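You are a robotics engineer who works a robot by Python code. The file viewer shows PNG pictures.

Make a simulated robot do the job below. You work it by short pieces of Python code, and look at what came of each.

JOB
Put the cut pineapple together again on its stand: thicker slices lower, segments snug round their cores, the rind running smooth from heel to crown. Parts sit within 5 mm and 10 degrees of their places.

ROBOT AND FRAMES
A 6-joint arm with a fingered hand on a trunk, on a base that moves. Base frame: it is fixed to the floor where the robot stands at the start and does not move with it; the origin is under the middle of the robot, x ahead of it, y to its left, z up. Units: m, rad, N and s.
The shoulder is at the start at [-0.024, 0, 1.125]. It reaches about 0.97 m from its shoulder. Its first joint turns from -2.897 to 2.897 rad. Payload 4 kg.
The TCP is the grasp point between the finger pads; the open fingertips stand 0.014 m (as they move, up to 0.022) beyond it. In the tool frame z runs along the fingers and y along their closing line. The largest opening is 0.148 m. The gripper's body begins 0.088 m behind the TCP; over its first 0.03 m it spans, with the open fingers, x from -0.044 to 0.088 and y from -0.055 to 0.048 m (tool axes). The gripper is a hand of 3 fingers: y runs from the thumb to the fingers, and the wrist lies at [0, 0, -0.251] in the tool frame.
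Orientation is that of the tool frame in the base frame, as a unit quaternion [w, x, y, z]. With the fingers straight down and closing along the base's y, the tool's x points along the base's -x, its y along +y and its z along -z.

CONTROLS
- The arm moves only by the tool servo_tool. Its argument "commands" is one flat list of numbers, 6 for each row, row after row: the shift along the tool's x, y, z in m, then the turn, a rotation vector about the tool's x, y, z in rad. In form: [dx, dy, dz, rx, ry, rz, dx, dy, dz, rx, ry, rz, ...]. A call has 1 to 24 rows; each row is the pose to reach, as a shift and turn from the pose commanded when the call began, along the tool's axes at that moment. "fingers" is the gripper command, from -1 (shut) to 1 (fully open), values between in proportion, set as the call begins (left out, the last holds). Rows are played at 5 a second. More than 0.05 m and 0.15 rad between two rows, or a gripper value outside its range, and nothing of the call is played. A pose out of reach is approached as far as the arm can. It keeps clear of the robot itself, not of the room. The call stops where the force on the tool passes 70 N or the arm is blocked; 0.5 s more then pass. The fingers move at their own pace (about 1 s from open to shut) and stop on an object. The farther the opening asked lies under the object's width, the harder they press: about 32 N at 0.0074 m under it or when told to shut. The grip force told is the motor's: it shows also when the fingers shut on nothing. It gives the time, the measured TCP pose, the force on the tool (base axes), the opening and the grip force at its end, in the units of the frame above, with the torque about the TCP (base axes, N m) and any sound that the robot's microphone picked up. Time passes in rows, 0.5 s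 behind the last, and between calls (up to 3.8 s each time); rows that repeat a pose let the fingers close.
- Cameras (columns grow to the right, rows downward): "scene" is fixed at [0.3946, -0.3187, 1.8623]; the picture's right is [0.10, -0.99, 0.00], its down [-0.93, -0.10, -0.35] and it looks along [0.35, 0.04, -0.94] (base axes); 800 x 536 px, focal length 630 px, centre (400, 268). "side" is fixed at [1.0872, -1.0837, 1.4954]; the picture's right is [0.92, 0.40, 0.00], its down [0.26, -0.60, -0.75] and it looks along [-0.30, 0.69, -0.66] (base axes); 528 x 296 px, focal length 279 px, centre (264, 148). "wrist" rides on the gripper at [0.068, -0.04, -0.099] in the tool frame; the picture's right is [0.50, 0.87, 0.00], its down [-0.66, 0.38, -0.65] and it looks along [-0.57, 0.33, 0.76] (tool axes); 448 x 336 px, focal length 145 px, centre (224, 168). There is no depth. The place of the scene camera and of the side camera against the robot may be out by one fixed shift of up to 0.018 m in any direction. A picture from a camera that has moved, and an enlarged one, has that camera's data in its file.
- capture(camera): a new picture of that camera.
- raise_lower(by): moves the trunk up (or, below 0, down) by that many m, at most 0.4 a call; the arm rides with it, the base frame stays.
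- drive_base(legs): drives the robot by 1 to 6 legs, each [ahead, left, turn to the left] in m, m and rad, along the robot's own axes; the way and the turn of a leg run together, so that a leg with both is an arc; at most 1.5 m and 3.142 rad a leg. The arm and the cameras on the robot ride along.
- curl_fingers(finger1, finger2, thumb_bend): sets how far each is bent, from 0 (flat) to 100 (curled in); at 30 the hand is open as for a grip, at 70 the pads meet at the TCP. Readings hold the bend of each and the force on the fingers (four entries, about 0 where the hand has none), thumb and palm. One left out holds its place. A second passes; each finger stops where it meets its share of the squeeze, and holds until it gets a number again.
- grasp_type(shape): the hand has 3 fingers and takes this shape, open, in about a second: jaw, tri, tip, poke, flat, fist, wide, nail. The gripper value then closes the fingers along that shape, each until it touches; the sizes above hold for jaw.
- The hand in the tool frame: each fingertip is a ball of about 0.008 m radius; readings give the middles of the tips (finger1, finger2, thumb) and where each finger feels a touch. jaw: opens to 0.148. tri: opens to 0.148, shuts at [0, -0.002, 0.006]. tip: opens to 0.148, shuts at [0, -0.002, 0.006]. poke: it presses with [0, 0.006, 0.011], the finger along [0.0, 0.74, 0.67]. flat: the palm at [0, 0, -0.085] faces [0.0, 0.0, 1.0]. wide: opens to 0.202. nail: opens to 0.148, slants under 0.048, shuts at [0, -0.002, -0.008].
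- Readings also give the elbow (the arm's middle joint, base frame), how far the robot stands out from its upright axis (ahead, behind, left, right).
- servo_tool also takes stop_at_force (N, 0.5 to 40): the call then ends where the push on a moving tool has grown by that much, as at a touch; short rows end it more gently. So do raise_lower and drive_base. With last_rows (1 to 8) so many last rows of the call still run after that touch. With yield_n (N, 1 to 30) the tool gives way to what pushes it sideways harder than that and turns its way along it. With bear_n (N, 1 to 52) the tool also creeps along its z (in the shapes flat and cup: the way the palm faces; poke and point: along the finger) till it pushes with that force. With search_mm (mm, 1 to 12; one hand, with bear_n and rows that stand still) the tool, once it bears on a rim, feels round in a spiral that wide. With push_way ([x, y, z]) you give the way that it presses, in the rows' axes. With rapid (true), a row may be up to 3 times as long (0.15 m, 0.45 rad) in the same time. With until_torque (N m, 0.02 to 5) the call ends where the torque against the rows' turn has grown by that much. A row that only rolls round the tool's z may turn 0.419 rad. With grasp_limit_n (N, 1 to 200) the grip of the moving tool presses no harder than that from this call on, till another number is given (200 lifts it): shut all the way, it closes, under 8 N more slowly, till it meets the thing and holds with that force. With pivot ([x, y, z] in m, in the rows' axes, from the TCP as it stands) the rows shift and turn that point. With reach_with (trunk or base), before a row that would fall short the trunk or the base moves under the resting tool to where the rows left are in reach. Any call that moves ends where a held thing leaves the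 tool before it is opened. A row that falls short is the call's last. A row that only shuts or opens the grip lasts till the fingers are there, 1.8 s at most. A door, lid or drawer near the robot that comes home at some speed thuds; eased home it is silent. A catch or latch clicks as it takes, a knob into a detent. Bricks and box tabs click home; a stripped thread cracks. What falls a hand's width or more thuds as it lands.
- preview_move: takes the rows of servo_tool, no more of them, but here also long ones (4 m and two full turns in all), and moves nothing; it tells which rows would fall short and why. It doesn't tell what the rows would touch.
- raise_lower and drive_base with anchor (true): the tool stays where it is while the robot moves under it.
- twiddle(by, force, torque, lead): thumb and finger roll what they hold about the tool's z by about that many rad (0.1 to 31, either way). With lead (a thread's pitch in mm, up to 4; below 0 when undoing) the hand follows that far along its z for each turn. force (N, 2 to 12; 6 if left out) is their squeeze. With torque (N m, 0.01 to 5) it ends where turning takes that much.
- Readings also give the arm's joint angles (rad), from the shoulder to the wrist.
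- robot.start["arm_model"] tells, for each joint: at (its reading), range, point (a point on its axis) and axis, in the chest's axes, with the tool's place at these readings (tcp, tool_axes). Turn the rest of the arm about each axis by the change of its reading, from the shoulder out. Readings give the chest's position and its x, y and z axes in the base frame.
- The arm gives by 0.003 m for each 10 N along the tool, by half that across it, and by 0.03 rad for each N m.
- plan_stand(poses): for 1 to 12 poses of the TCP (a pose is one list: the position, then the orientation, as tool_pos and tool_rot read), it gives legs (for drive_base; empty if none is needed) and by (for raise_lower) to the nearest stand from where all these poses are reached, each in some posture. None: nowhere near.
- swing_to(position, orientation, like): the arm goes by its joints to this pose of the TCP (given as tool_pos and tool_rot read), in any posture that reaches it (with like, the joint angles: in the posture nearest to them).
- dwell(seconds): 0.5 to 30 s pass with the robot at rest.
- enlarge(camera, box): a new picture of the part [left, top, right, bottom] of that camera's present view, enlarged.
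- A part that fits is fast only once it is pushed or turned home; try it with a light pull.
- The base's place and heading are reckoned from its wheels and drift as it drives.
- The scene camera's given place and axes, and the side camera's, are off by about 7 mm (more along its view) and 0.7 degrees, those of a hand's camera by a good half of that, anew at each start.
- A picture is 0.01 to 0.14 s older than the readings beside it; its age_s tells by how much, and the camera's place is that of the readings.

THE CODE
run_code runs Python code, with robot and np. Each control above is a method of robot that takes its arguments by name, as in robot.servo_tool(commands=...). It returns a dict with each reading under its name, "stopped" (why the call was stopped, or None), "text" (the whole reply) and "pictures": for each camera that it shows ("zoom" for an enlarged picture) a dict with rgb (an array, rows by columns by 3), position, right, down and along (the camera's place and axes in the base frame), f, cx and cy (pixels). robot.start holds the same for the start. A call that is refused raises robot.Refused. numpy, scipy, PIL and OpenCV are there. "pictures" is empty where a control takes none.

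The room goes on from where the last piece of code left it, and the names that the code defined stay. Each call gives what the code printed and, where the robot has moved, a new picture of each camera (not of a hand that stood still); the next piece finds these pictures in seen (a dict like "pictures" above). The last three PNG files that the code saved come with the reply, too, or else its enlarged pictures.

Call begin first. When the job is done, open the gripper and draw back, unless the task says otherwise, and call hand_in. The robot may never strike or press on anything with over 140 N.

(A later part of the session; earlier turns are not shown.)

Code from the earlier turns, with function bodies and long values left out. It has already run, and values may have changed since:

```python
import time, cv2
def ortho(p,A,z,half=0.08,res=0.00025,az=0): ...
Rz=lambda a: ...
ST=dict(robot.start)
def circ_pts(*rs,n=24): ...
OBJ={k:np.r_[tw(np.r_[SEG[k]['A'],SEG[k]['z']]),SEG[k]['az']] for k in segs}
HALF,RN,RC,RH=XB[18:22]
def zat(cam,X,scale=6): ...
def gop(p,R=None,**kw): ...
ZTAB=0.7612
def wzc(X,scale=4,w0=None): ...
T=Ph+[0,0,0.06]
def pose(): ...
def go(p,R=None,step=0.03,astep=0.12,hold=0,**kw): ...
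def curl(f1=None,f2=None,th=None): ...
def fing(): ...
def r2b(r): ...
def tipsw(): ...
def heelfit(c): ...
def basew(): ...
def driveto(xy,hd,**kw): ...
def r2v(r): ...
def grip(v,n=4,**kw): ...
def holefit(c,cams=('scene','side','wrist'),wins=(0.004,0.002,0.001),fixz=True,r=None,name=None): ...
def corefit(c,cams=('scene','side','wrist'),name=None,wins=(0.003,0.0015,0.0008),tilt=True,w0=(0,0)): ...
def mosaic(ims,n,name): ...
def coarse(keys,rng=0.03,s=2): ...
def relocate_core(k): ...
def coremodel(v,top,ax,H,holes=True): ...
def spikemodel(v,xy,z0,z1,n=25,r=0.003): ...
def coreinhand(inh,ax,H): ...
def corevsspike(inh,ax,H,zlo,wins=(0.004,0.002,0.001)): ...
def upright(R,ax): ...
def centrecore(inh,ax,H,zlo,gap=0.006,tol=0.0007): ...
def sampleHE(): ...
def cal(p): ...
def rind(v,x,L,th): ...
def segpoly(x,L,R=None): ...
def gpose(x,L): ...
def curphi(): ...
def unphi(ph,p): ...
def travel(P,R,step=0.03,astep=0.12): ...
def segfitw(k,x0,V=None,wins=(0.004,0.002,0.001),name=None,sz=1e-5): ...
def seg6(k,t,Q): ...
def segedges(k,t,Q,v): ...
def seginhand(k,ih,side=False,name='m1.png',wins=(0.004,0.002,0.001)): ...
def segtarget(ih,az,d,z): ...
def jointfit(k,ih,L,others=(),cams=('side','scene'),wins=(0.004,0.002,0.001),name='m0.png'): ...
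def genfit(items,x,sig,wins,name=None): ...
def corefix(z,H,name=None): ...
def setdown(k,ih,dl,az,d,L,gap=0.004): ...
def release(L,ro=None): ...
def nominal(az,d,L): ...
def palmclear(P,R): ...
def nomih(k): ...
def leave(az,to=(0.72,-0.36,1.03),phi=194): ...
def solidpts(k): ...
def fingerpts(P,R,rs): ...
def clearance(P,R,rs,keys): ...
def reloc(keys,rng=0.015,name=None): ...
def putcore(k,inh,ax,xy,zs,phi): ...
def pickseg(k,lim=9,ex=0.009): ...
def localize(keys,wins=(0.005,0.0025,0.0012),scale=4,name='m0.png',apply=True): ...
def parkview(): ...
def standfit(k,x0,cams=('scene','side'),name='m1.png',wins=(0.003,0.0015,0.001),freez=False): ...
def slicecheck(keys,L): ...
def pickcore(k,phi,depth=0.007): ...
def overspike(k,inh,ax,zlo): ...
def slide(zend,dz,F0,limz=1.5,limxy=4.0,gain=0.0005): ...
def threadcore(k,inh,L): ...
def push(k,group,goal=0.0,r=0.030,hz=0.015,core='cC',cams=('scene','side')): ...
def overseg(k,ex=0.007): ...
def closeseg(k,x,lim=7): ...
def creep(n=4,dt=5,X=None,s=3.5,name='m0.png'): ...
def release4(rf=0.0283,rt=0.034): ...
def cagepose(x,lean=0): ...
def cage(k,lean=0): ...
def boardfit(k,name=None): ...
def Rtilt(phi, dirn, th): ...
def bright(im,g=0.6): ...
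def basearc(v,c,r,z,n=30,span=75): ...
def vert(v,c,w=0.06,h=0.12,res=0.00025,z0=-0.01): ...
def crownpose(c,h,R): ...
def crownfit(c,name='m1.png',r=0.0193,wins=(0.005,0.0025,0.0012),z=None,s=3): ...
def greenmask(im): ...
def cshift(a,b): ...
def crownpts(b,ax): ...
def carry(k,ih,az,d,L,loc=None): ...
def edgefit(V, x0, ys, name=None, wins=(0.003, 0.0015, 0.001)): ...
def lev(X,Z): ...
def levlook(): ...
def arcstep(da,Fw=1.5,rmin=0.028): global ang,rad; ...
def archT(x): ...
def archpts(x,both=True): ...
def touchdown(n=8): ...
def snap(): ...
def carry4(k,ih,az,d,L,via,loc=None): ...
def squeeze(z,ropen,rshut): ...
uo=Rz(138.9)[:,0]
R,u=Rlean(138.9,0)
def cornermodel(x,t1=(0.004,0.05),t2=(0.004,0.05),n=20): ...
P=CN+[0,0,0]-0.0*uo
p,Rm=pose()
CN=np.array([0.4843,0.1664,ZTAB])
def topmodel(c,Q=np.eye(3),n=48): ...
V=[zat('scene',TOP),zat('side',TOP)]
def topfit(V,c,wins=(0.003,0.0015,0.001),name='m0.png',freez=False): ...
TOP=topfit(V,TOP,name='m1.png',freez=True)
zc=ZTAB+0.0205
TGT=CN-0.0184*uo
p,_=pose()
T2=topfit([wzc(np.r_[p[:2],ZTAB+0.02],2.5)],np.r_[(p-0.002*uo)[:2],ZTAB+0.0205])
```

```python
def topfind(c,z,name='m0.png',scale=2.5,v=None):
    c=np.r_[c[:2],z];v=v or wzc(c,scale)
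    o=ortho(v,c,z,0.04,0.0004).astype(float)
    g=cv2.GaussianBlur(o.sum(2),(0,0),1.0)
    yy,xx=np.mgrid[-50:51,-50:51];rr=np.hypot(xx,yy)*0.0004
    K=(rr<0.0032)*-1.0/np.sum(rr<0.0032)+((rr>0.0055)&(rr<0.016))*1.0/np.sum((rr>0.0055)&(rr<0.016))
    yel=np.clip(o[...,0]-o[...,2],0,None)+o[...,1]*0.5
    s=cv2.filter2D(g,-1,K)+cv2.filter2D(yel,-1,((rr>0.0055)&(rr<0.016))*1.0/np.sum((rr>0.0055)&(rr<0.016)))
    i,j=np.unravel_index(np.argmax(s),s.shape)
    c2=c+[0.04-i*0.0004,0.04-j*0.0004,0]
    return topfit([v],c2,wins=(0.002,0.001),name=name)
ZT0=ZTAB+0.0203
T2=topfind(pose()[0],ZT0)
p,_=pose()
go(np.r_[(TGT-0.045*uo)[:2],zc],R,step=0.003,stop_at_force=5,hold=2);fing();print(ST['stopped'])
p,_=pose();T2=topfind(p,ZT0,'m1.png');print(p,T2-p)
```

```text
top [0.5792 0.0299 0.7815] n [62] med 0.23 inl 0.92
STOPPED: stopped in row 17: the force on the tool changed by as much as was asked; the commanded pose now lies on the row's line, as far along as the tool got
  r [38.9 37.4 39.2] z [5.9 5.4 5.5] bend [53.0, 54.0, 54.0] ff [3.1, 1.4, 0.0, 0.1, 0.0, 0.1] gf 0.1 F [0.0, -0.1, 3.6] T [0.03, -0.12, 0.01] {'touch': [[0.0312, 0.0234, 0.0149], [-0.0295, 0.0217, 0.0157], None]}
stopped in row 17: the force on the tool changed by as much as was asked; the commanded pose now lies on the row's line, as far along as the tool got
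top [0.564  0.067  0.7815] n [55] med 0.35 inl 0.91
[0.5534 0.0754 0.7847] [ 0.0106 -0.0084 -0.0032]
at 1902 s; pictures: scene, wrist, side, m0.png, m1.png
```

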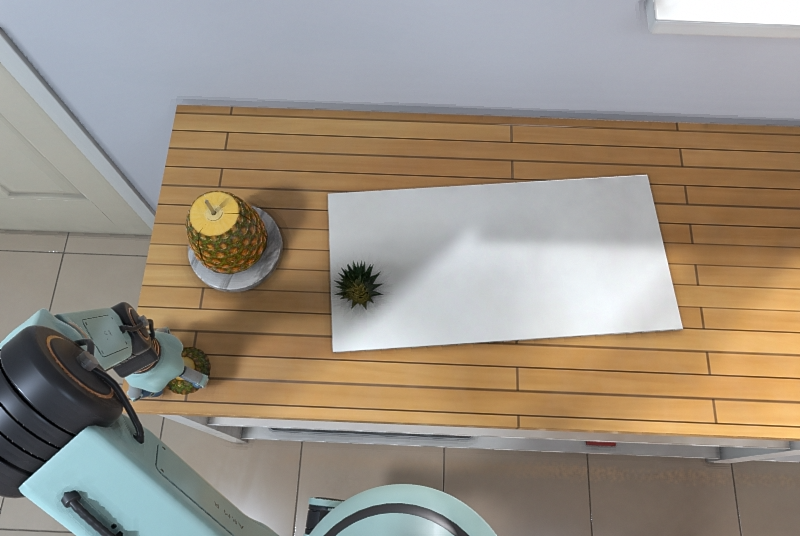

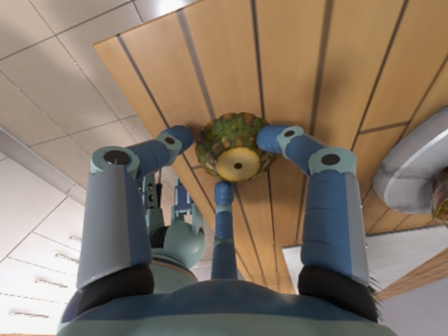

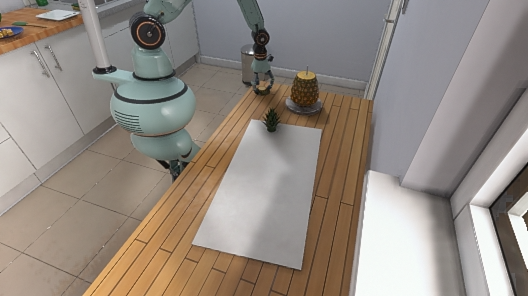

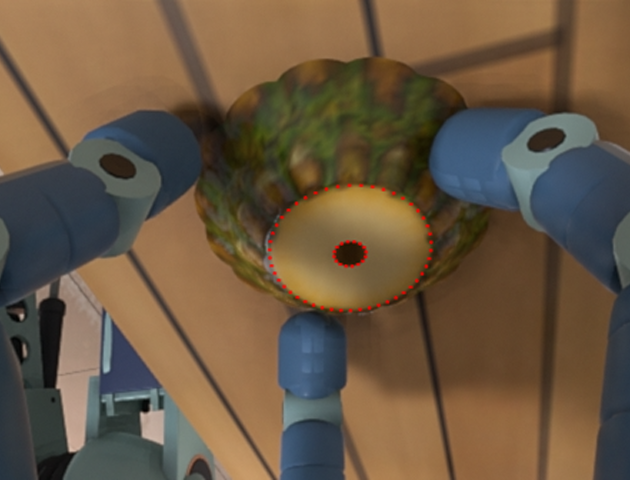

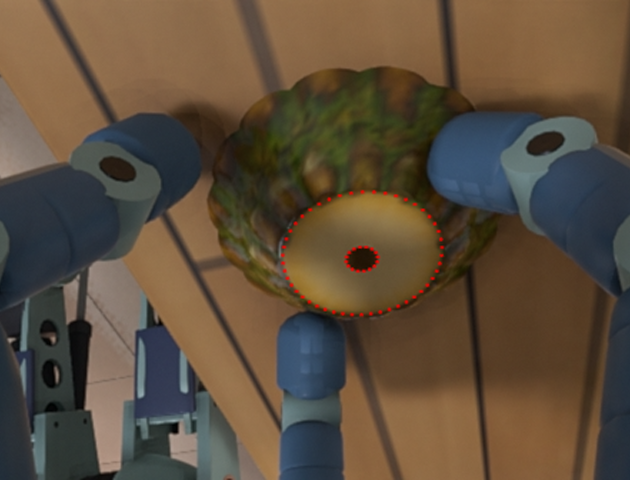

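```python
p,_=pose();go(p+[0,0,0.006]-0.006*uo,R,step=0.003);go(np.r_[T2[:2],0.81],R,step=0.006)
T2=topfind(T2,ZT0,None)
for i in range(4):
    curl(r2b(0.024),r2b(0.024),r2b(0.074))
    rr=np.linalg.norm(np.array(ST['fingertips'])[:,:2],axis=1)
    if np.abs(rr-[0.024,0.024,0.074]).max()<0.002:break
zc=ZTAB+0.0175
dirn=np.r_[(TGT-T2)[:2],0];D=np.linalg.norm(dirn);dirn/=D;ph=np.degrees(np.arctan2(dirn[1],dirn[0]));print(D,ph)
P0=np.r_[(T2+0.019*uo)[:2],zc]
gop(P0+[0,0,0.025],R,step=0.006)
go(P0,R,step=0.004,stop_at_force=2.5,hold=2);fing();assert not ST['stopped']
T2=topfind(T2,ZT0);print(tipsw()-[T2[0],T2[1],ZTAB])
```

```text
top [0.5628 0.068  0.7815] n [61] med 0.32 inl 0.90
  r [26.4 28.2 63.5] z [6.4 7.2 6.3] bend [60.0, 59.0, 42.0] ff [0.0, 0.0, 0.0, 0.0, 0.0, 0.0] gf 0.1 F [0.2, -0.3, -0.1] T [-0.02, 0.01, -0.03] {}
  r [24.5 25.1 76. ] z [5.9 6.6 5.9] bend [61.0, 61.0, 36.0] ff [0.0, 0.1, 0.0, 0.0, 0.0, 0.0] gf 0.1 F [-0.8, 0.2, -0.3] T [-0.01, 0.03, -0.03] {}
  r [24.5 25.1 80.4] z [5.9 6.6 6.1] bend [61.0, 61.0, 34.0] ff [0.1, 0.0, 0.0, 0.0, 0.1, 0.0] gf 0.2 F [-0.1, -0.3, 0.4] T [0.03, 0.0, -0.01] {}
  r [24.5 25.1 80.4] z [5.9 6.6 6.1] bend [61.0, 61.0, 34.0] ff [0.0, 0.0, 0.0, 0.1, 0.0, 0.0] gf 0.0 F [0.6, 0.0, -0.2] T [-0.03, 0.01, 0.03] {}
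0.10778712792132752 126.81428040088437
STOPPED: stopped in row 4: the force on the tool changed by as much as was asked; the commanded pose now lies on the row's line, as far along as the tool got
  r [24.5 23.8 80.4] z [5.9 4.7 6.1] bend [61.0, 61.0, 34.0] ff [0.0, 0.1, 0.0, 0.1, 0.0, 0.1] gf 0.0 F [0.8, -0.1, 1.3] T [0.01, -0.02, -0.02] {}
Traceback (most recent call last):
  File "code203", line 11, in <module>
    go(P0,R,step=0.004,stop_at_force=2.5,hold=2);fing();assert not ST['stopped']
                                                               ^^^^^^^^^^^^^^^^^
AssertionError
at 1911 s; pictures: scene, wrist, side, 2889_zoom.png
```

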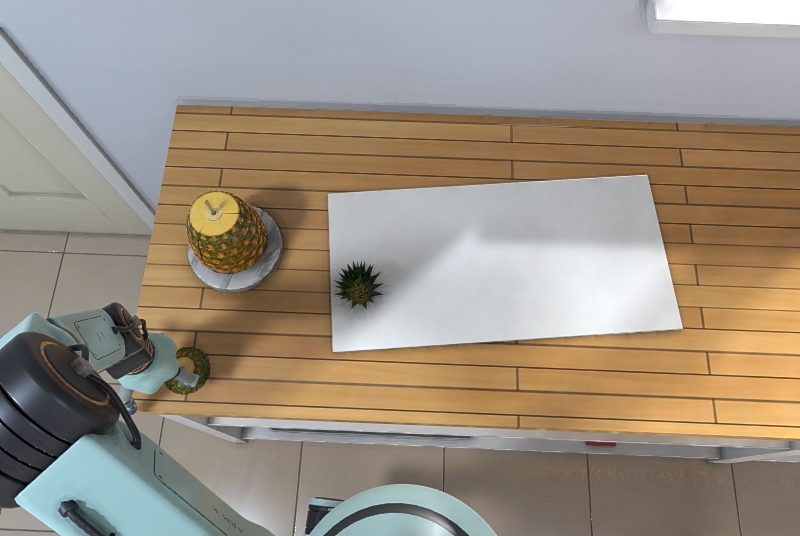

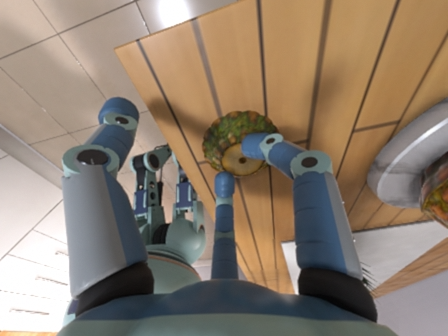

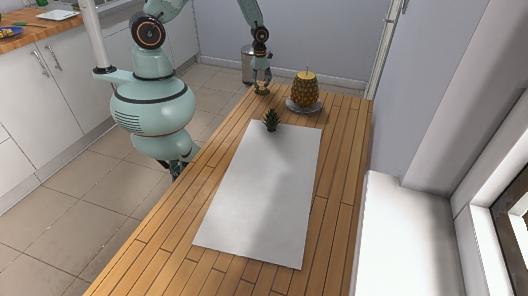

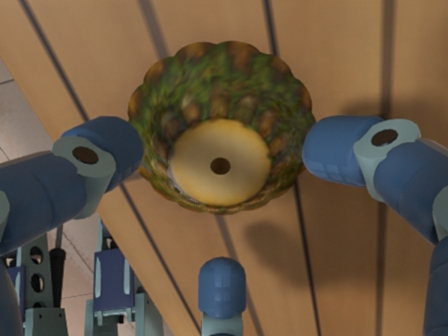

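```python
p,_=pose();go(np.r_[p[:2],zc+0.028],R,step=0.005)
P0=np.r_[(T2-0.031*uo)[:2],zc]
gop(P0+[0,0,0.025],R,step=0.008)
T2=topfind(T2,ZT0,None);P0=np.r_[(T2-0.031*uo)[:2],zc]
go(P0,R,step=0.004,stop_at_force=2.5,hold=2);fing();assert not ST['stopped']
T2=topfind(T2,ZT0);print(tipsw()-[T2[0],T2[1],ZTAB])
```

```text
top [0.5627 0.0686 0.7815] n [58] med 0.31 inl 0.93
  r [24.5 23.8 80.4] z [5.9 4.7 6.1] bend [61.0, 61.0, 34.0] ff [0.0, 0.1, 0.0, 0.1, 0.0, 0.0] gf 0.0 F [-0.2, -0.4, -0.3] T [-0.03, 0.03, 0.01] {}
top [0.5629 0.0674 0.7815] n [49] med 0.23 inl 0.88
[[ 0.0465 -0.0108  0.0114]
 [ 0.0186 -0.0422  0.0127]
 [-0.0371  0.0342  0.0115]]
at 1916 s; pictures: scene, wrist, side, m0.png
```

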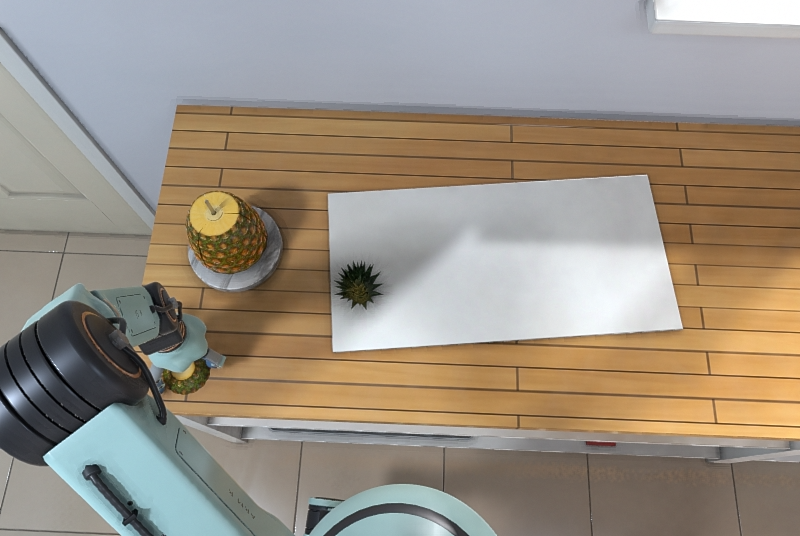

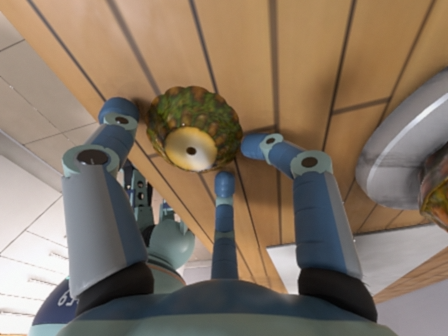

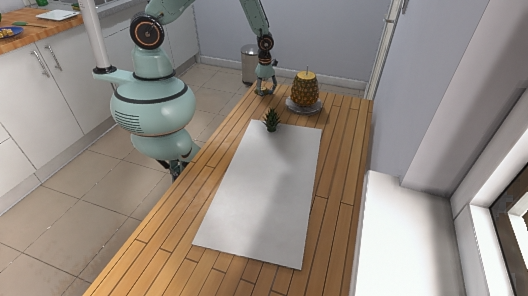

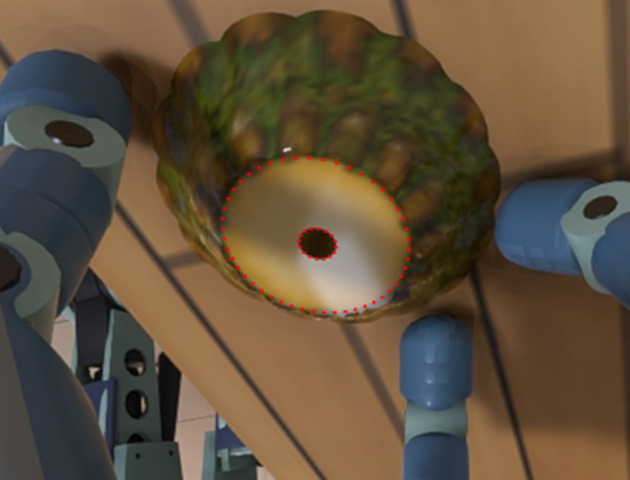

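```python
W=TGT-0.04*uo
go(np.r_[(W-0.022*uo)[:2],zc],R,step=0.003,stop_at_force=5,hold=3);fing();print(ST['stopped'],ST.get('mean force'))
p,_=pose();T2=topfind(p+0.022*uo,ZT0);print(p,Rz(-138.9)@(T2-p),'rel corner',Rz(-3.9)@(T2-CN))
```

```text
r [23.9 24.6 80.4] z [6.5 6.2 6.1] bend [61.0, 61.0, 34.0] ff [0.0, 0.2, 0.1, 0.1, 0.1, 0.0] gf 0.0 F [-0.5, -0.2, 0.4] T [0.0, 0.03, -0.01] {}
None [0.28, -0.13, 0.22]
top [0.5277 0.1283 0.7815] n [54] med 0.33 inl 0.93
[0.5446 0.1141 0.7793] [0.0222 0.0004 0.0022] rel corner [ 0.0407 -0.0409  0.0203]
at 1922 s; pictures: scene, wrist, side, m0.png
```

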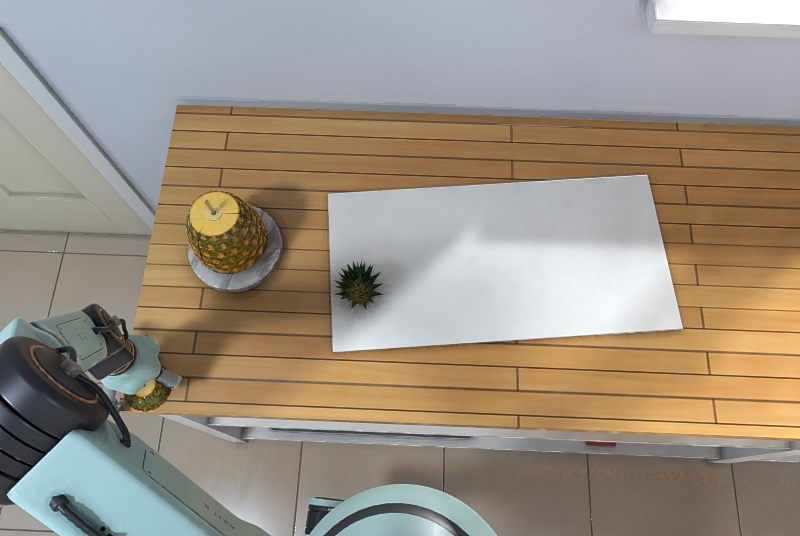

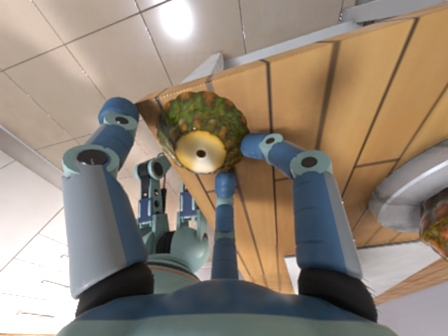

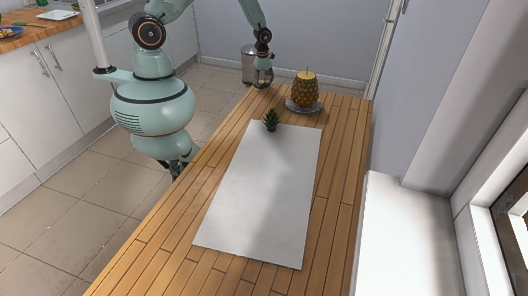

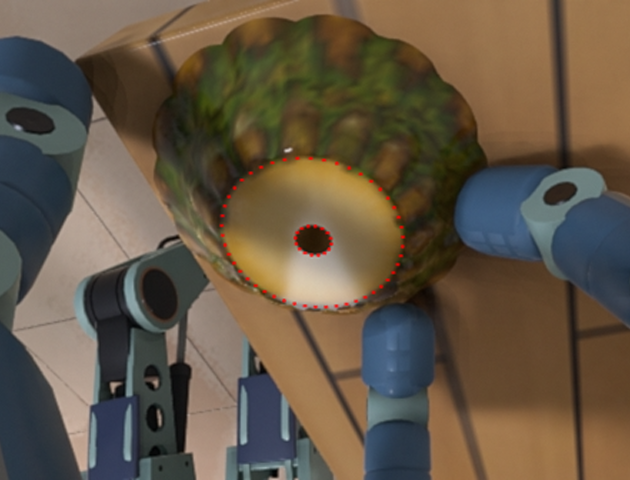

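```python
off=(T2-pose()[0])*[1,1,0]
for rem in (0.012,0.0):
    W=TGT-rem*uo
    go(np.r_[(W-off)[:2],zc],R,step=0.002,stop_at_force=5,hold=3);fing();assert not ST['stopped']
    p,_=pose();T2=topfind(p+off,ZT0);off=(T2-p)*[1,1,0];print('rel corner',Rz(-3.9)@(T2-CN))
p,_=pose();go(p-0.004*uo+[0,0,0.004],R,step=0.002);go(p-0.004*uo+[0,0,0.032],R,step=0.005)
T2=topfind(T2,ZT0);print('rel corner',Rz(-3.9)@(T2-CN))
mosaic([zat('side',CN)['rgb'],zat('scene',CN)['rgb']],2,'m1.png')
```

```text
r [23.5 24.6 80.4] z [5.2 6.2 6.1] bend [62.0, 61.0, 34.0] ff [0.1, 0.1, 0.0, 0.0, 0.0, 0.1] gf 0.4 F [0.3, 0.6, 0.2] T [0.0, 0.01, 0.02] {}
top [0.5056 0.1474 0.7815] n [50] med 0.22 inl 0.94
rel corner [ 0.02   -0.0204  0.0203]
  r [23.7 24.6 80.4] z [5.6 6.2 6.1] bend [61.0, 61.0, 34.0] ff [0.1, 0.3, 0.1, 0.0, 0.0, 0.0] gf 0.1 F [0.1, 0.3, 0.0] T [-0.04, -0.01, -0.03] {}
top [0.4989 0.1543 0.7815] n [53] med 0.25 inl 0.94
rel corner [ 0.0138 -0.013   0.0203]
top [0.4991 0.1542 0.7815] n [64] med 0.14 inl 0.94
rel corner [ 0.0139 -0.0132  0.0203]
at 1931 s; pictures: scene, wrist, side, m0.png, m1.png
```

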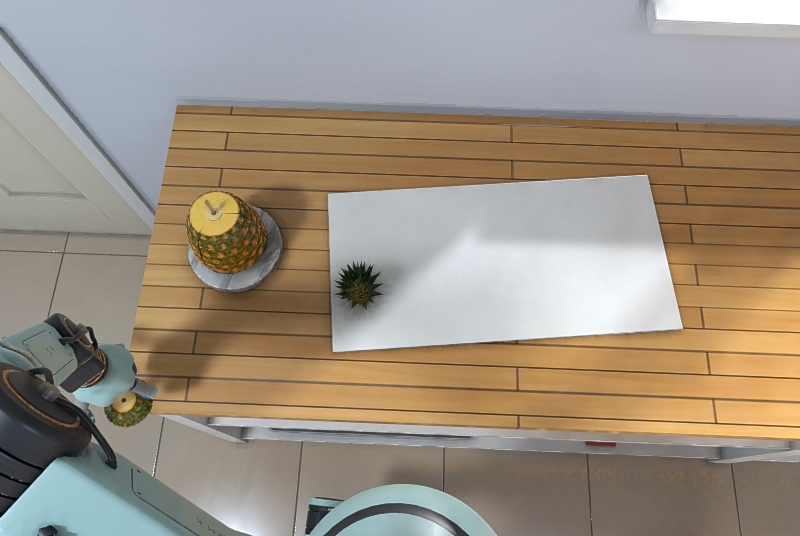

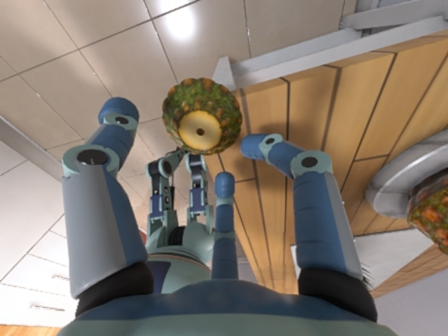

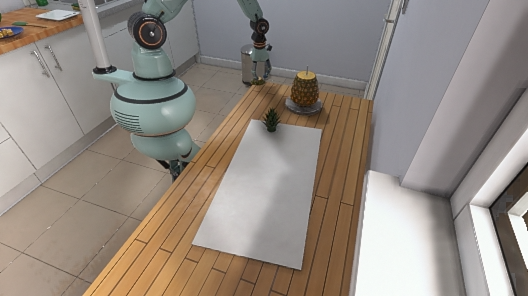

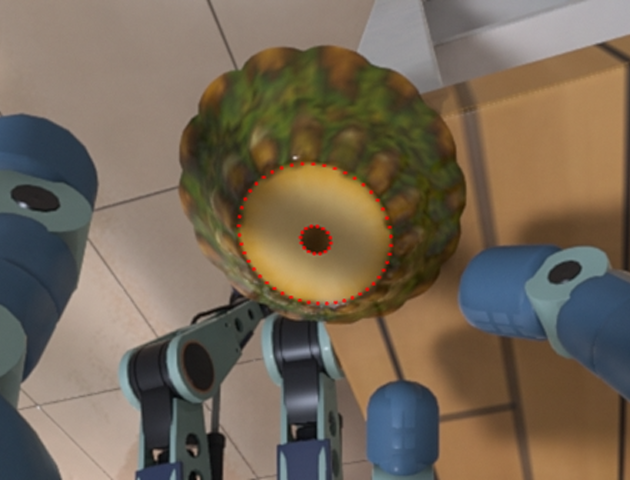

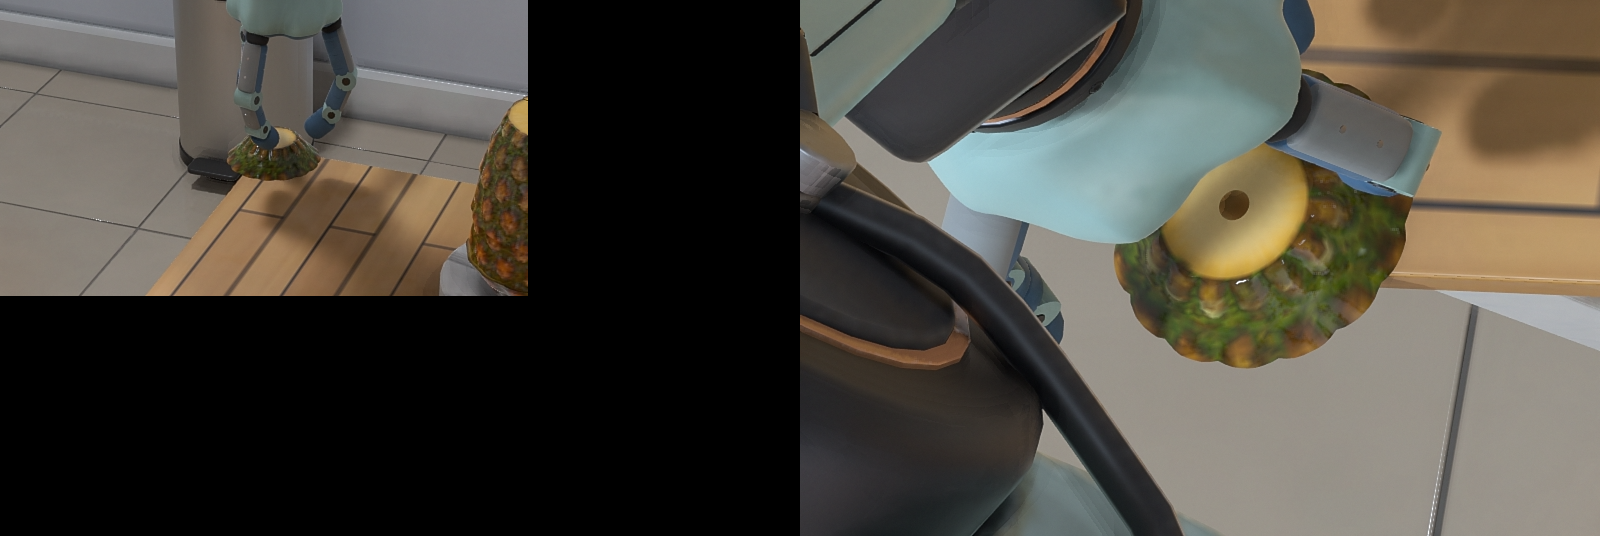

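```python
P=np.r_[(T2+0.015*uo)[:2],0.83]
go(np.r_[pose()[0][:2],0.83],R,step=0.01);gop(P,R,step=0.01)
grip(r2v(0.06),4,grasp_limit_n=3)
def rad():return np.linalg.norm(np.array(ST['fingertips'])[:,:2],axis=1)
for b in [(40,40,49),(40,40,49),(43,43,53),(45,45,55),(46,46,56),(47,47,57),(48,48,58),(40,40,49),(40,40,49)]:
    print(b,end='');curl(*b)
```

```text
r [60.3 60.1 60. ] z [5.9 5.3 6.6] bend [42.0, 42.0, 42.0] ff [0.0, 0.0, 0.0, 0.1, 0.0, 0.0] gf 0.0 F [0.1, 0.3, -0.7] T [-0.04, 0.01, 0.0] {}
(40, 40, 49)  r [62.2 62.9 48. ] z [6.  5.8 6.5] bend [41.0, 40.0, 48.0] ff [0.1, 0.0, 0.1, 0.0, 0.1, 0.0] gf 0.1 F [0.0, -0.3, -0.3] T [-0.01, 0.03, -0.02] {}
(40, 40, 49)  r [63.5 62.9 46.3] z [6.1 5.8 6.4] bend [40.0, 40.0, 49.0] ff [0.1, 0.1, 0.1, 0.0, 0.0, 0.0] gf 0.0 F [0.1, 0.1, 0.1] T [-0.02, 0.01, -0.02] {}
(43, 43, 53)  r [59.1 58.8 39.1] z [6.3 7.  6.2] bend [42.0, 42.0, 53.0] ff [0.1, 0.1, 0.0, 0.0, 0.0, 0.1] gf 0.1 F [0.7, -0.3, 0.4] T [0.01, 0.0, 0.02] {}
(45, 45, 55)  r [55.6 56.8 35.9] z [5.8 6.8 6.2] bend [44.0, 44.0, 55.0] ff [0.1, 0.0, 0.1, 0.0, 0.0, 0.0] gf 0.0 F [0.1, -0.6, -0.2] T [0.03, 0.0, -0.02] {}
(46, 46, 56)  r [52.5 54.1 34. ] z [6.3 6.4 6.6] bend [46.0, 45.0, 56.0] ff [0.0, 0.0, 0.1, 0.0, 0.0, 0.0] gf 0.0 F [-0.6, -0.9, -0.5] T [-0.02, 0.0, 0.01] {}
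(47, 47, 57)  r [50.6 52.9 34. ] z [6.3 7.3 6.6] bend [47.0, 46.0, 56.0] ff [0.0, 0.0, 0.0, 0.0, 0.1, 0.0] gf 0.0 F [-0.2, 0.0, -1.0] T [0.0, -0.01, -0.01] {}
(48, 48, 58)  r [48.  49.9 31.7] z [6.4 7.2 6.7] bend [48.0, 47.0, 57.0] ff [0.0, 0.0, 0.0, 0.1, 0.0, 0.0] gf 0.1 F [0.2, 0.2, 0.4] T [-0.01, 0.01, 0.0] {}
(40, 40, 49)  r [59.  60.5 42.9] z [7.1 7.3 6.5] bend [42.0, 42.0, 52.0] ff [0.1, 0.0, 0.1, 0.1, 0.0, 0.0] gf 0.0 F [-0.1, 0.5, 0.4] T [0.05, 0.01, -0.05] {}
(40, 40, 49)  r [63.6 63.4 47.2] z [5.4 6.6 6.1] bend [40.0, 40.0, 49.0] ff [0.0, 0.1, 0.0, 0.1, 0.0, 0.0] gf 0.1 F [-0.1, 0.0, 0.4] T [-0.01, 0.01, 0.02] {}
at 1944 s; pictures: scene, wrist, side
```

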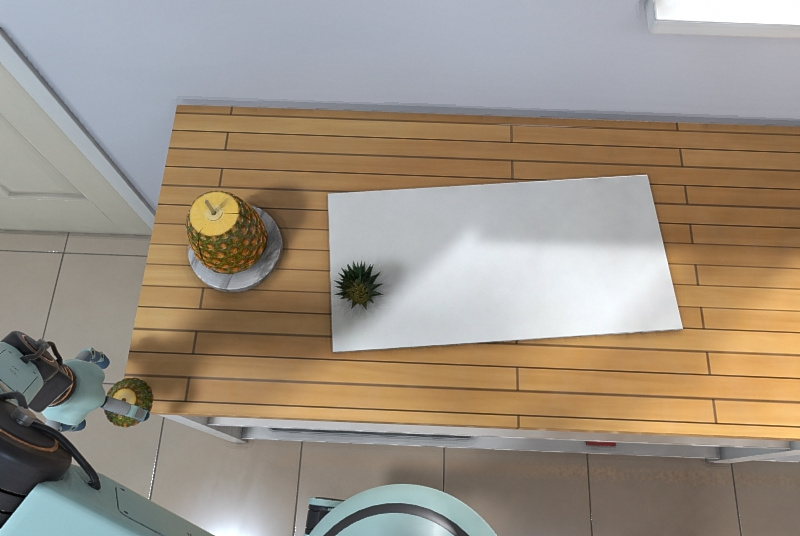

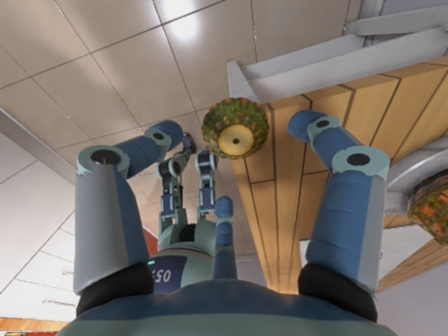

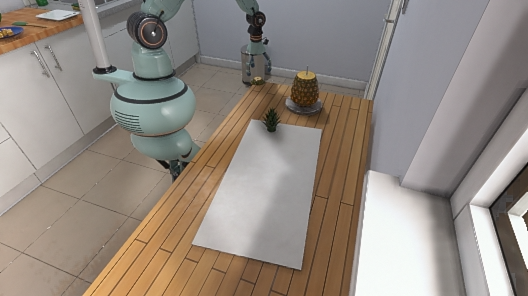

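```python
def balls(c):
    out=[]
    for t in tipsw():
        d=t-np.r_[c[:2],c[2]-0.020];e=Rz(-3.9)@(t-CN)
        out.append('rho %.1f dz %.1f edge %.1f'%(np.hypot(*d[:2])*1000,d[2]*1000,max(-e[0],e[1])*1000))
    print(out)
gop(np.r_[P[:2],0.79],R,step=0.008)
T2=topfind(T2,ZT0,None);balls(T2)
P=np.r_[(T2+0.0155*uo)[:2],ZTAB-0.001]
gop(P+[0,0,0.022],R,step=0.004);balls(T2)
go(P,R,step=0.003,stop_at_force=2.5,hold=3);fing();assert not ST['stopped']
gop(P,R,step=0.002)
T3=topfind(T2,ZT0,scale=1.8);balls(T3)
mosaic([zat('side',CN)['rgb'],zat('scene',CN)['rgb']],2,'m1.png')
```

```text
top [0.4981 0.1533 0.7815] n [63] med 0.29 inl 0.89
['rho 59.5 dz 23.9 edge 13.6', 'rho 55.8 dz 22.6 edge 12.6', 'rho 60.5 dz 22.8 edge 30.2']
['rho 57.4 dz 16.1 edge 13.1', 'rho 57.3 dz 14.2 edge 14.6', 'rho 61.5 dz 14.9 edge 30.5']
  r [63.6 63.4 46.1] z [5.4 6.6 6.2] bend [40.0, 40.0, 49.0] ff [0.0, 0.1, 0.0, 0.0, 0.0, 0.0] gf 0.0 F [0.5, 1.0, 0.5] T [-0.03, -0.01, -0.01] {}
top [0.4995 0.1539 0.7815] n [48] med 0.53 inl 0.85
['rho 55.9 dz -6.5 edge 13.4', 'rho 58.3 dz -8.0 edge 14.6', 'rho 62.4 dz -7.7 edge 30.7']
at 1949 s; pictures: scene, wrist, side, m0.png, m1.png
```

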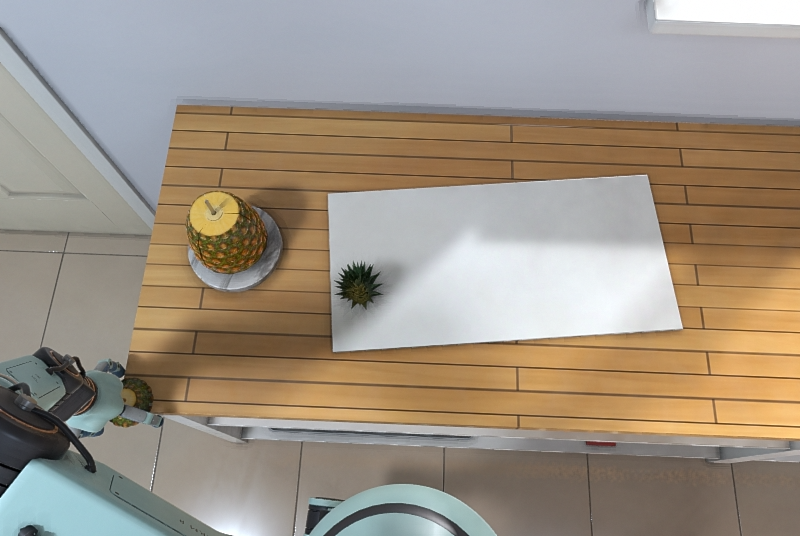

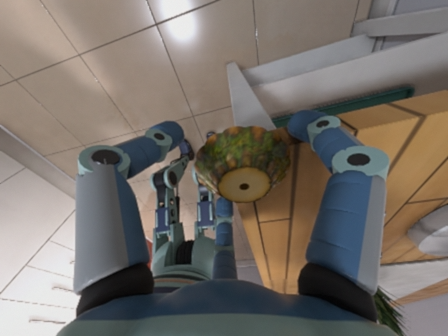

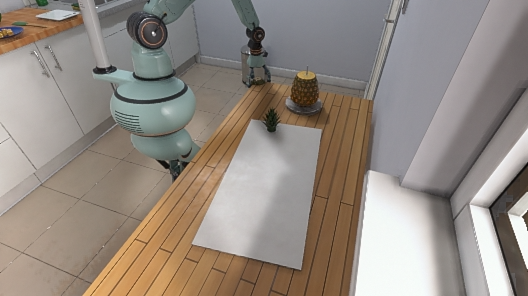

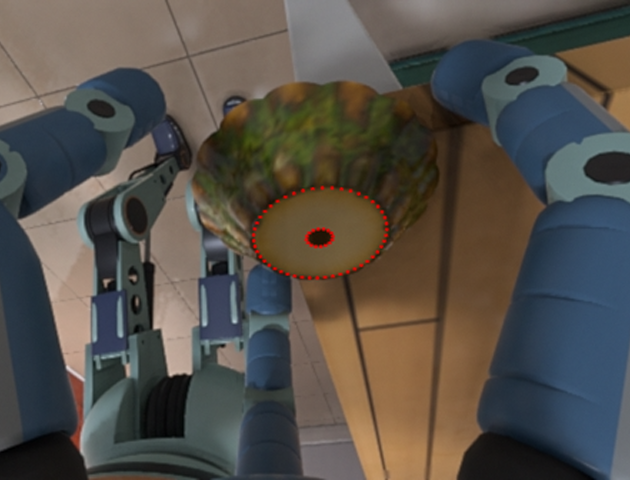

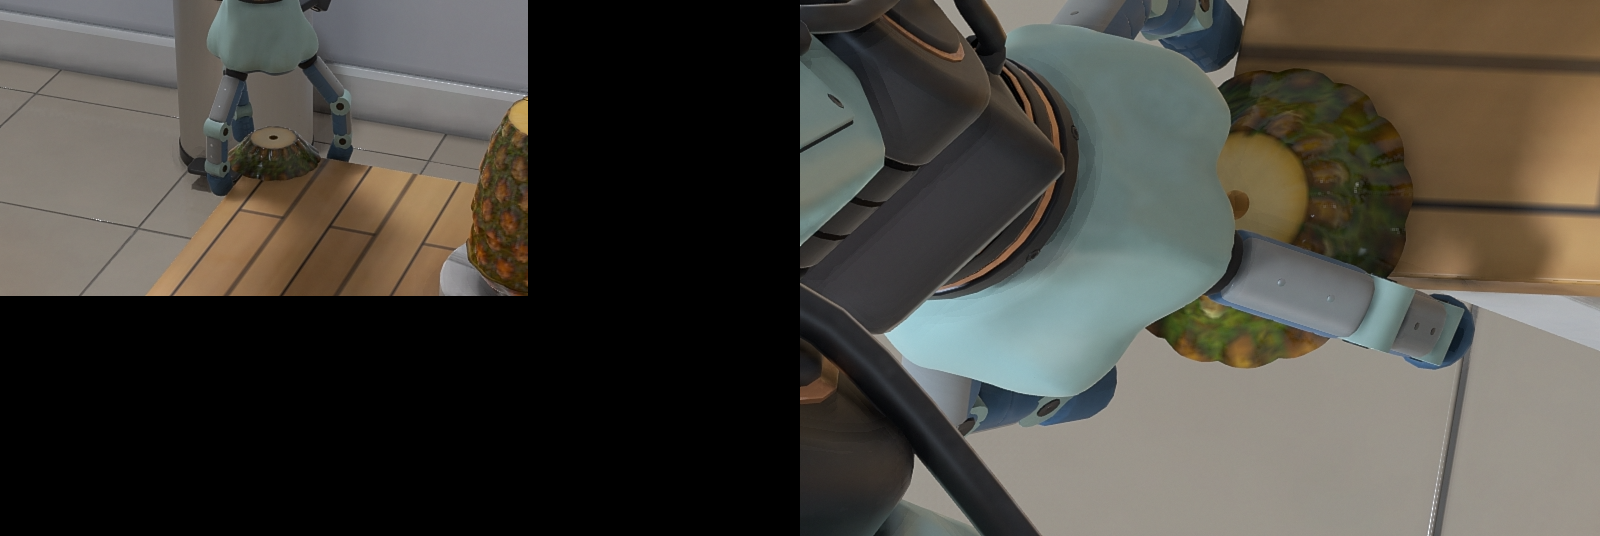

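```python
for b in [(42,42,53),(44,44,56),(45,45,57.5),(46,46,58)]:
    print(b,end='');r=curl(*b);T3=topfind(T2,ZT0,scale=1.8);balls(T3)
    if max(r['finger forces'])>0.5:break
```

```text
(42, 42, 53)  r [60.2 60.4 40.5] z [6.5 6.  5.1] bend [42.0, 42.0, 52.0] ff [0.1, 0.0, 0.1, 0.0, 0.0, 0.0] gf 0.1 F [0.6, 0.6, 0.0] T [0.0, 0.0, -0.03] {}
top [0.4997 0.1539 0.7815] n [59] med 0.51 inl 0.86
['rho 52.6 dz -7.8 edge 13.0', 'rho 55.3 dz -7.4 edge 13.3', 'rho 57.0 dz -6.6 edge 26.7']
(44, 44, 56)  r [56.6 55.7 35. ] z [6.7 5.8 4.7] bend [44.0, 44.0, 55.0] ff [0.1, 0.1, 0.0, 0.0, 0.1, 0.1] gf 0.0 F [0.1, 0.1, 0.5] T [-0.04, 0.01, -0.02] {}
top [0.4996 0.1539 0.7815] n [53] med 0.54 inl 0.85
['rho 48.9 dz -7.9 edge 11.2', 'rho 51.0 dz -7.3 edge 12.9', 'rho 51.5 dz -6.2 edge 22.6']
(45, 45, 57.5)  r [54.6 54.4 32.8] z [6.  6.3 5.2] bend [45.0, 45.0, 56.0] ff [0.0, 0.0, 0.1, 0.1, 0.0, 0.0] gf 0.1 F [0.5, -1.3, 0.1] T [0.01, 0.04, 0.02] {}
top [0.4996 0.154  0.7815] n [56] med 0.54 inl 0.88
['rho 47.2 dz -7.2 edge 11.8', 'rho 49.8 dz -7.8 edge 12.5', 'rho 49.2 dz -6.8 edge 21.2']
(46, 46, 58)  r [53.3 52.8 32.8] z [6.8 6.4 5.2] bend [45.0, 46.0, 56.0] ff [0.2, 0.1, 0.1, 0.0, 0.0, 0.1] gf 0.3 F [0.0, 0.3, -0.1] T [0.01, -0.03, 0.0] {}
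top [0.4991 0.1536 0.7815] n [58] med 0.54 inl 0.88
['rho 46.5 dz -8.2 edge 11.0', 'rho 47.8 dz -7.9 edge 12.5', 'rho 49.1 dz -6.8 edge 21.2']
at 1953 s; pictures: scene, wrist, side, m0.png
```

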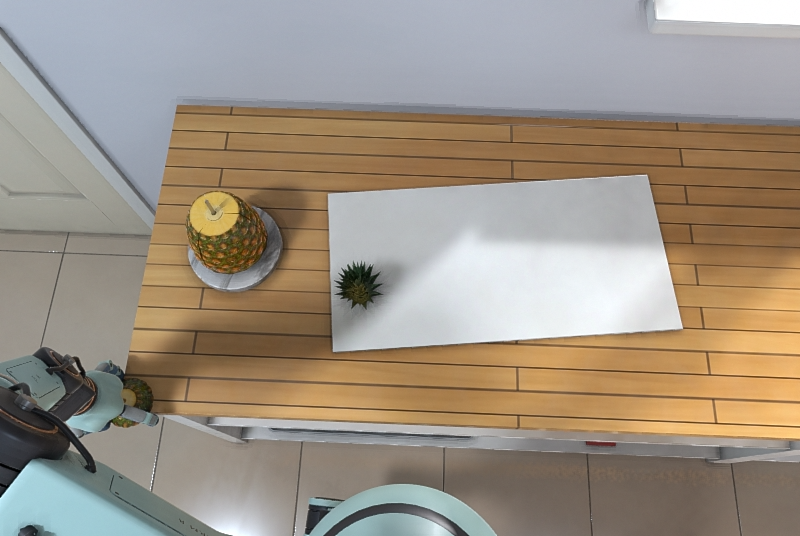

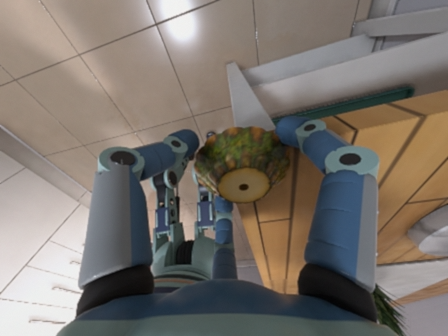

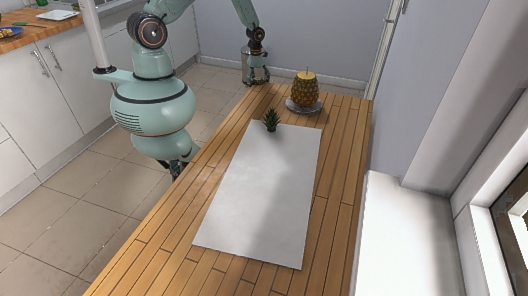

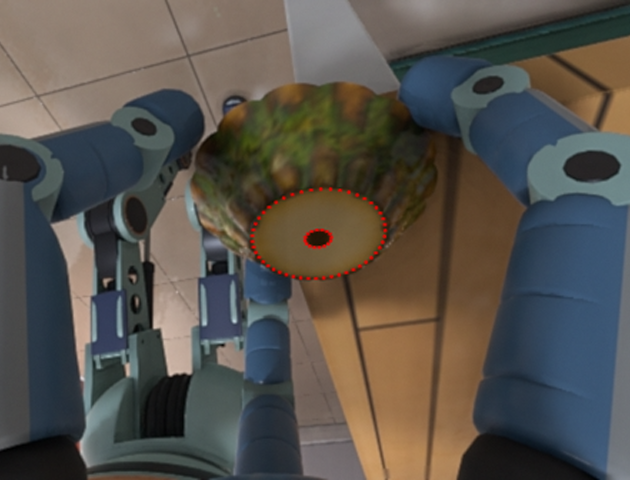

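```python
for b in [(46,46,59.5),(47,47,59.5),(48,48,59.5),(48.7,48.7,59.5)]:
    print(b,end='');r=curl(*b);T3=topfind(T2,ZT0,scale=1.8);balls(T3)
    if min(r['finger forces'][:2])>1.5:break
```

```text
(46, 46, 59.5)  r [53.3 52.8 27.6] z [6.8 6.4 5.8] bend [45.0, 46.0, 59.0] ff [0.4, 0.4, 0.1, 0.0, 0.6, 0.0] gf 0.8 F [-0.3, -0.6, 0.0] T [0.0, 0.03, 0.02] {'touch': [[0.0411, 0.0251, -0.0004], None, [0.0014, -0.0229, -0.0007]]}
top [0.5006 0.1519 0.7815] n [62] med 0.50 inl 0.87
['rho 46.3 dz -8.2 edge 11.0', 'rho 47.1 dz -7.9 edge 12.5', 'rho 46.2 dz -7.4 edge 17.8']
(47, 47, 59.5)  r [52.4 50.  29.5] z [5.8 7.  5.6] bend [46.0, 47.0, 59.0] ff [1.1, 1.2, 0.0, 0.0, 0.5, 0.0] gf 1.6 F [1.1, -0.1, -0.7] T [-0.01, 0.02, -0.01] {'touch': [[0.041, 0.0256, 0.0001], [-0.0398, 0.0246, 0.0007], [0.0008, -0.0238, -0.0002]]}
top [0.4998 0.1529 0.7815] n [48] med 0.55 inl 0.85
['rho 45.8 dz -7.2 edge 11.5', 'rho 44.7 dz -8.5 edge 11.2', 'rho 46.9 dz -7.2 edge 18.6']
(48, 48, 59.5)  r [52.4 50.  27.8] z [5.8 7.  5.4] bend [46.0, 47.0, 59.0] ff [1.5, 1.6, 0.0, 0.0, 0.9, 0.0] gf 2.2 F [0.5, 0.7, -0.3] T [-0.04, 0.04, 0.01] {'touch': [[0.0405, 0.0262, -0.0005], [-0.0396, 0.0255, 0.0], [0.0013, -0.0226, -0.0012]]}
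top [0.5002 0.1524 0.7815] n [42] med 0.56 inl 0.90
['rho 45.8 dz -7.3 edge 11.5', 'rho 44.5 dz -8.6 edge 11.3', 'rho 45.9 dz -7.1 edge 18.0']
(48.7, 48.7, 59.5)  r [52.4 50.  27.8] z [5.8 7.  5.4] bend [46.0, 47.0, 59.0] ff [1.0, 1.0, 0.0, 0.0, 0.9, 0.0] gf 1.3 F [-0.4, 0.7, -0.6] T [-0.02, 0.0, 0.0] {'touch': [[0.0413, 0.0245, 0.0001], [-0.0403, 0.0246, -0.0002], [0.001, -0.024, -0.0012]]}
top [0.5001 0.153  0.7815] n [25] med 0.35 inl 1.00
['rho 45.5 dz -7.3 edge 11.6', 'rho 44.9 dz -8.6 edge 11.3', 'rho 45.4 dz -7.1 edge 18.0']
at 1957 s; pictures: scene, wrist, side, m0.png
```

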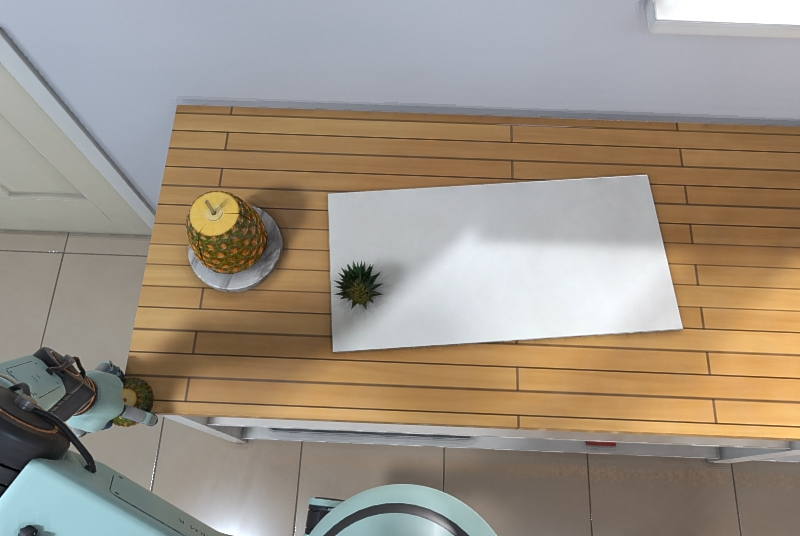

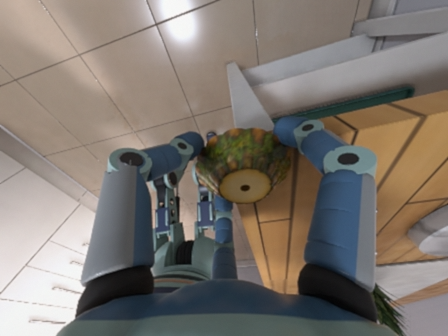

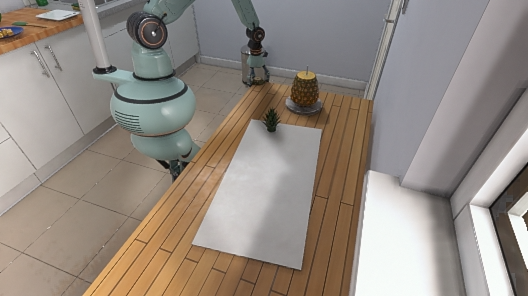

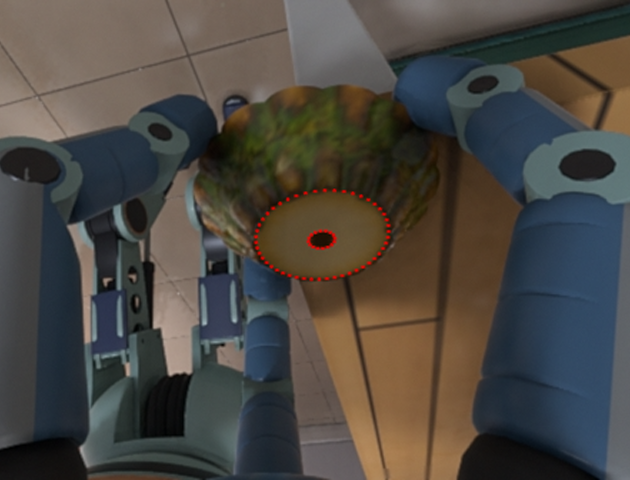

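```python
p,Rm=pose()
go(P,R,step=0.002,hold=1,grasp_limit_n=6)
r=curl(48.7,48.7,59.5)
a=wzc(T3,2.2);pa,Ra=pose();ihT=Ra.T@(T3-pa);print(ihT)
go(P+[0,0,0.004],R,step=0.001,hold=6);fing();print(ST.get('mean force'))
def held(a,name='m0.png'):
    p,R_=pose();b=wzc(p+R_@ihT,2.2)
    g=[cv2.cvtColor(i['rgb'],cv2.COLOR_RGB2GRAY) for i in (a,b)]
    mosaic([a['rgb'],b['rgb'],np.dstack([g[0],g[1],g[1]]),zat('side',p)['rgb']],2,name);return b
b=held(a)
```

```text
r [51.  49.8 27.3] z [6.  6.2 5.8] bend [47.0, 47.0, 59.0] ff [2.5, 2.4, 0.1, 0.0, 1.2, 0.1] gf 3.2 F [0.3, -0.1, -0.1] T [-0.01, 0.02, 0.02] {'touch': [[0.0414, 0.0257, -0.0005], [-0.0388, 0.0249, -0.0013], [0.0014, -0.0224, -0.0007]]}
[ 0.0012  0.0172 -0.0218]
  r [51.  49.8 27.3] z [6.  6.2 5.8] bend [47.0, 47.0, 59.0] ff [2.7, 2.5, 0.0, 0.0, 1.0, 0.1] gf 2.9 F [0.4, 1.3, -1.2] T [-0.01, 0.02, 0.03] {'touch': [[0.0394, 0.0262, 0.0002], [-0.0381, 0.0256, -0.0009], [0.0015, -0.0229, -0.0013]]}
[-0.13, 0.28, -0.64]
at 1961 s; pictures: scene, wrist, side, m0.png
```

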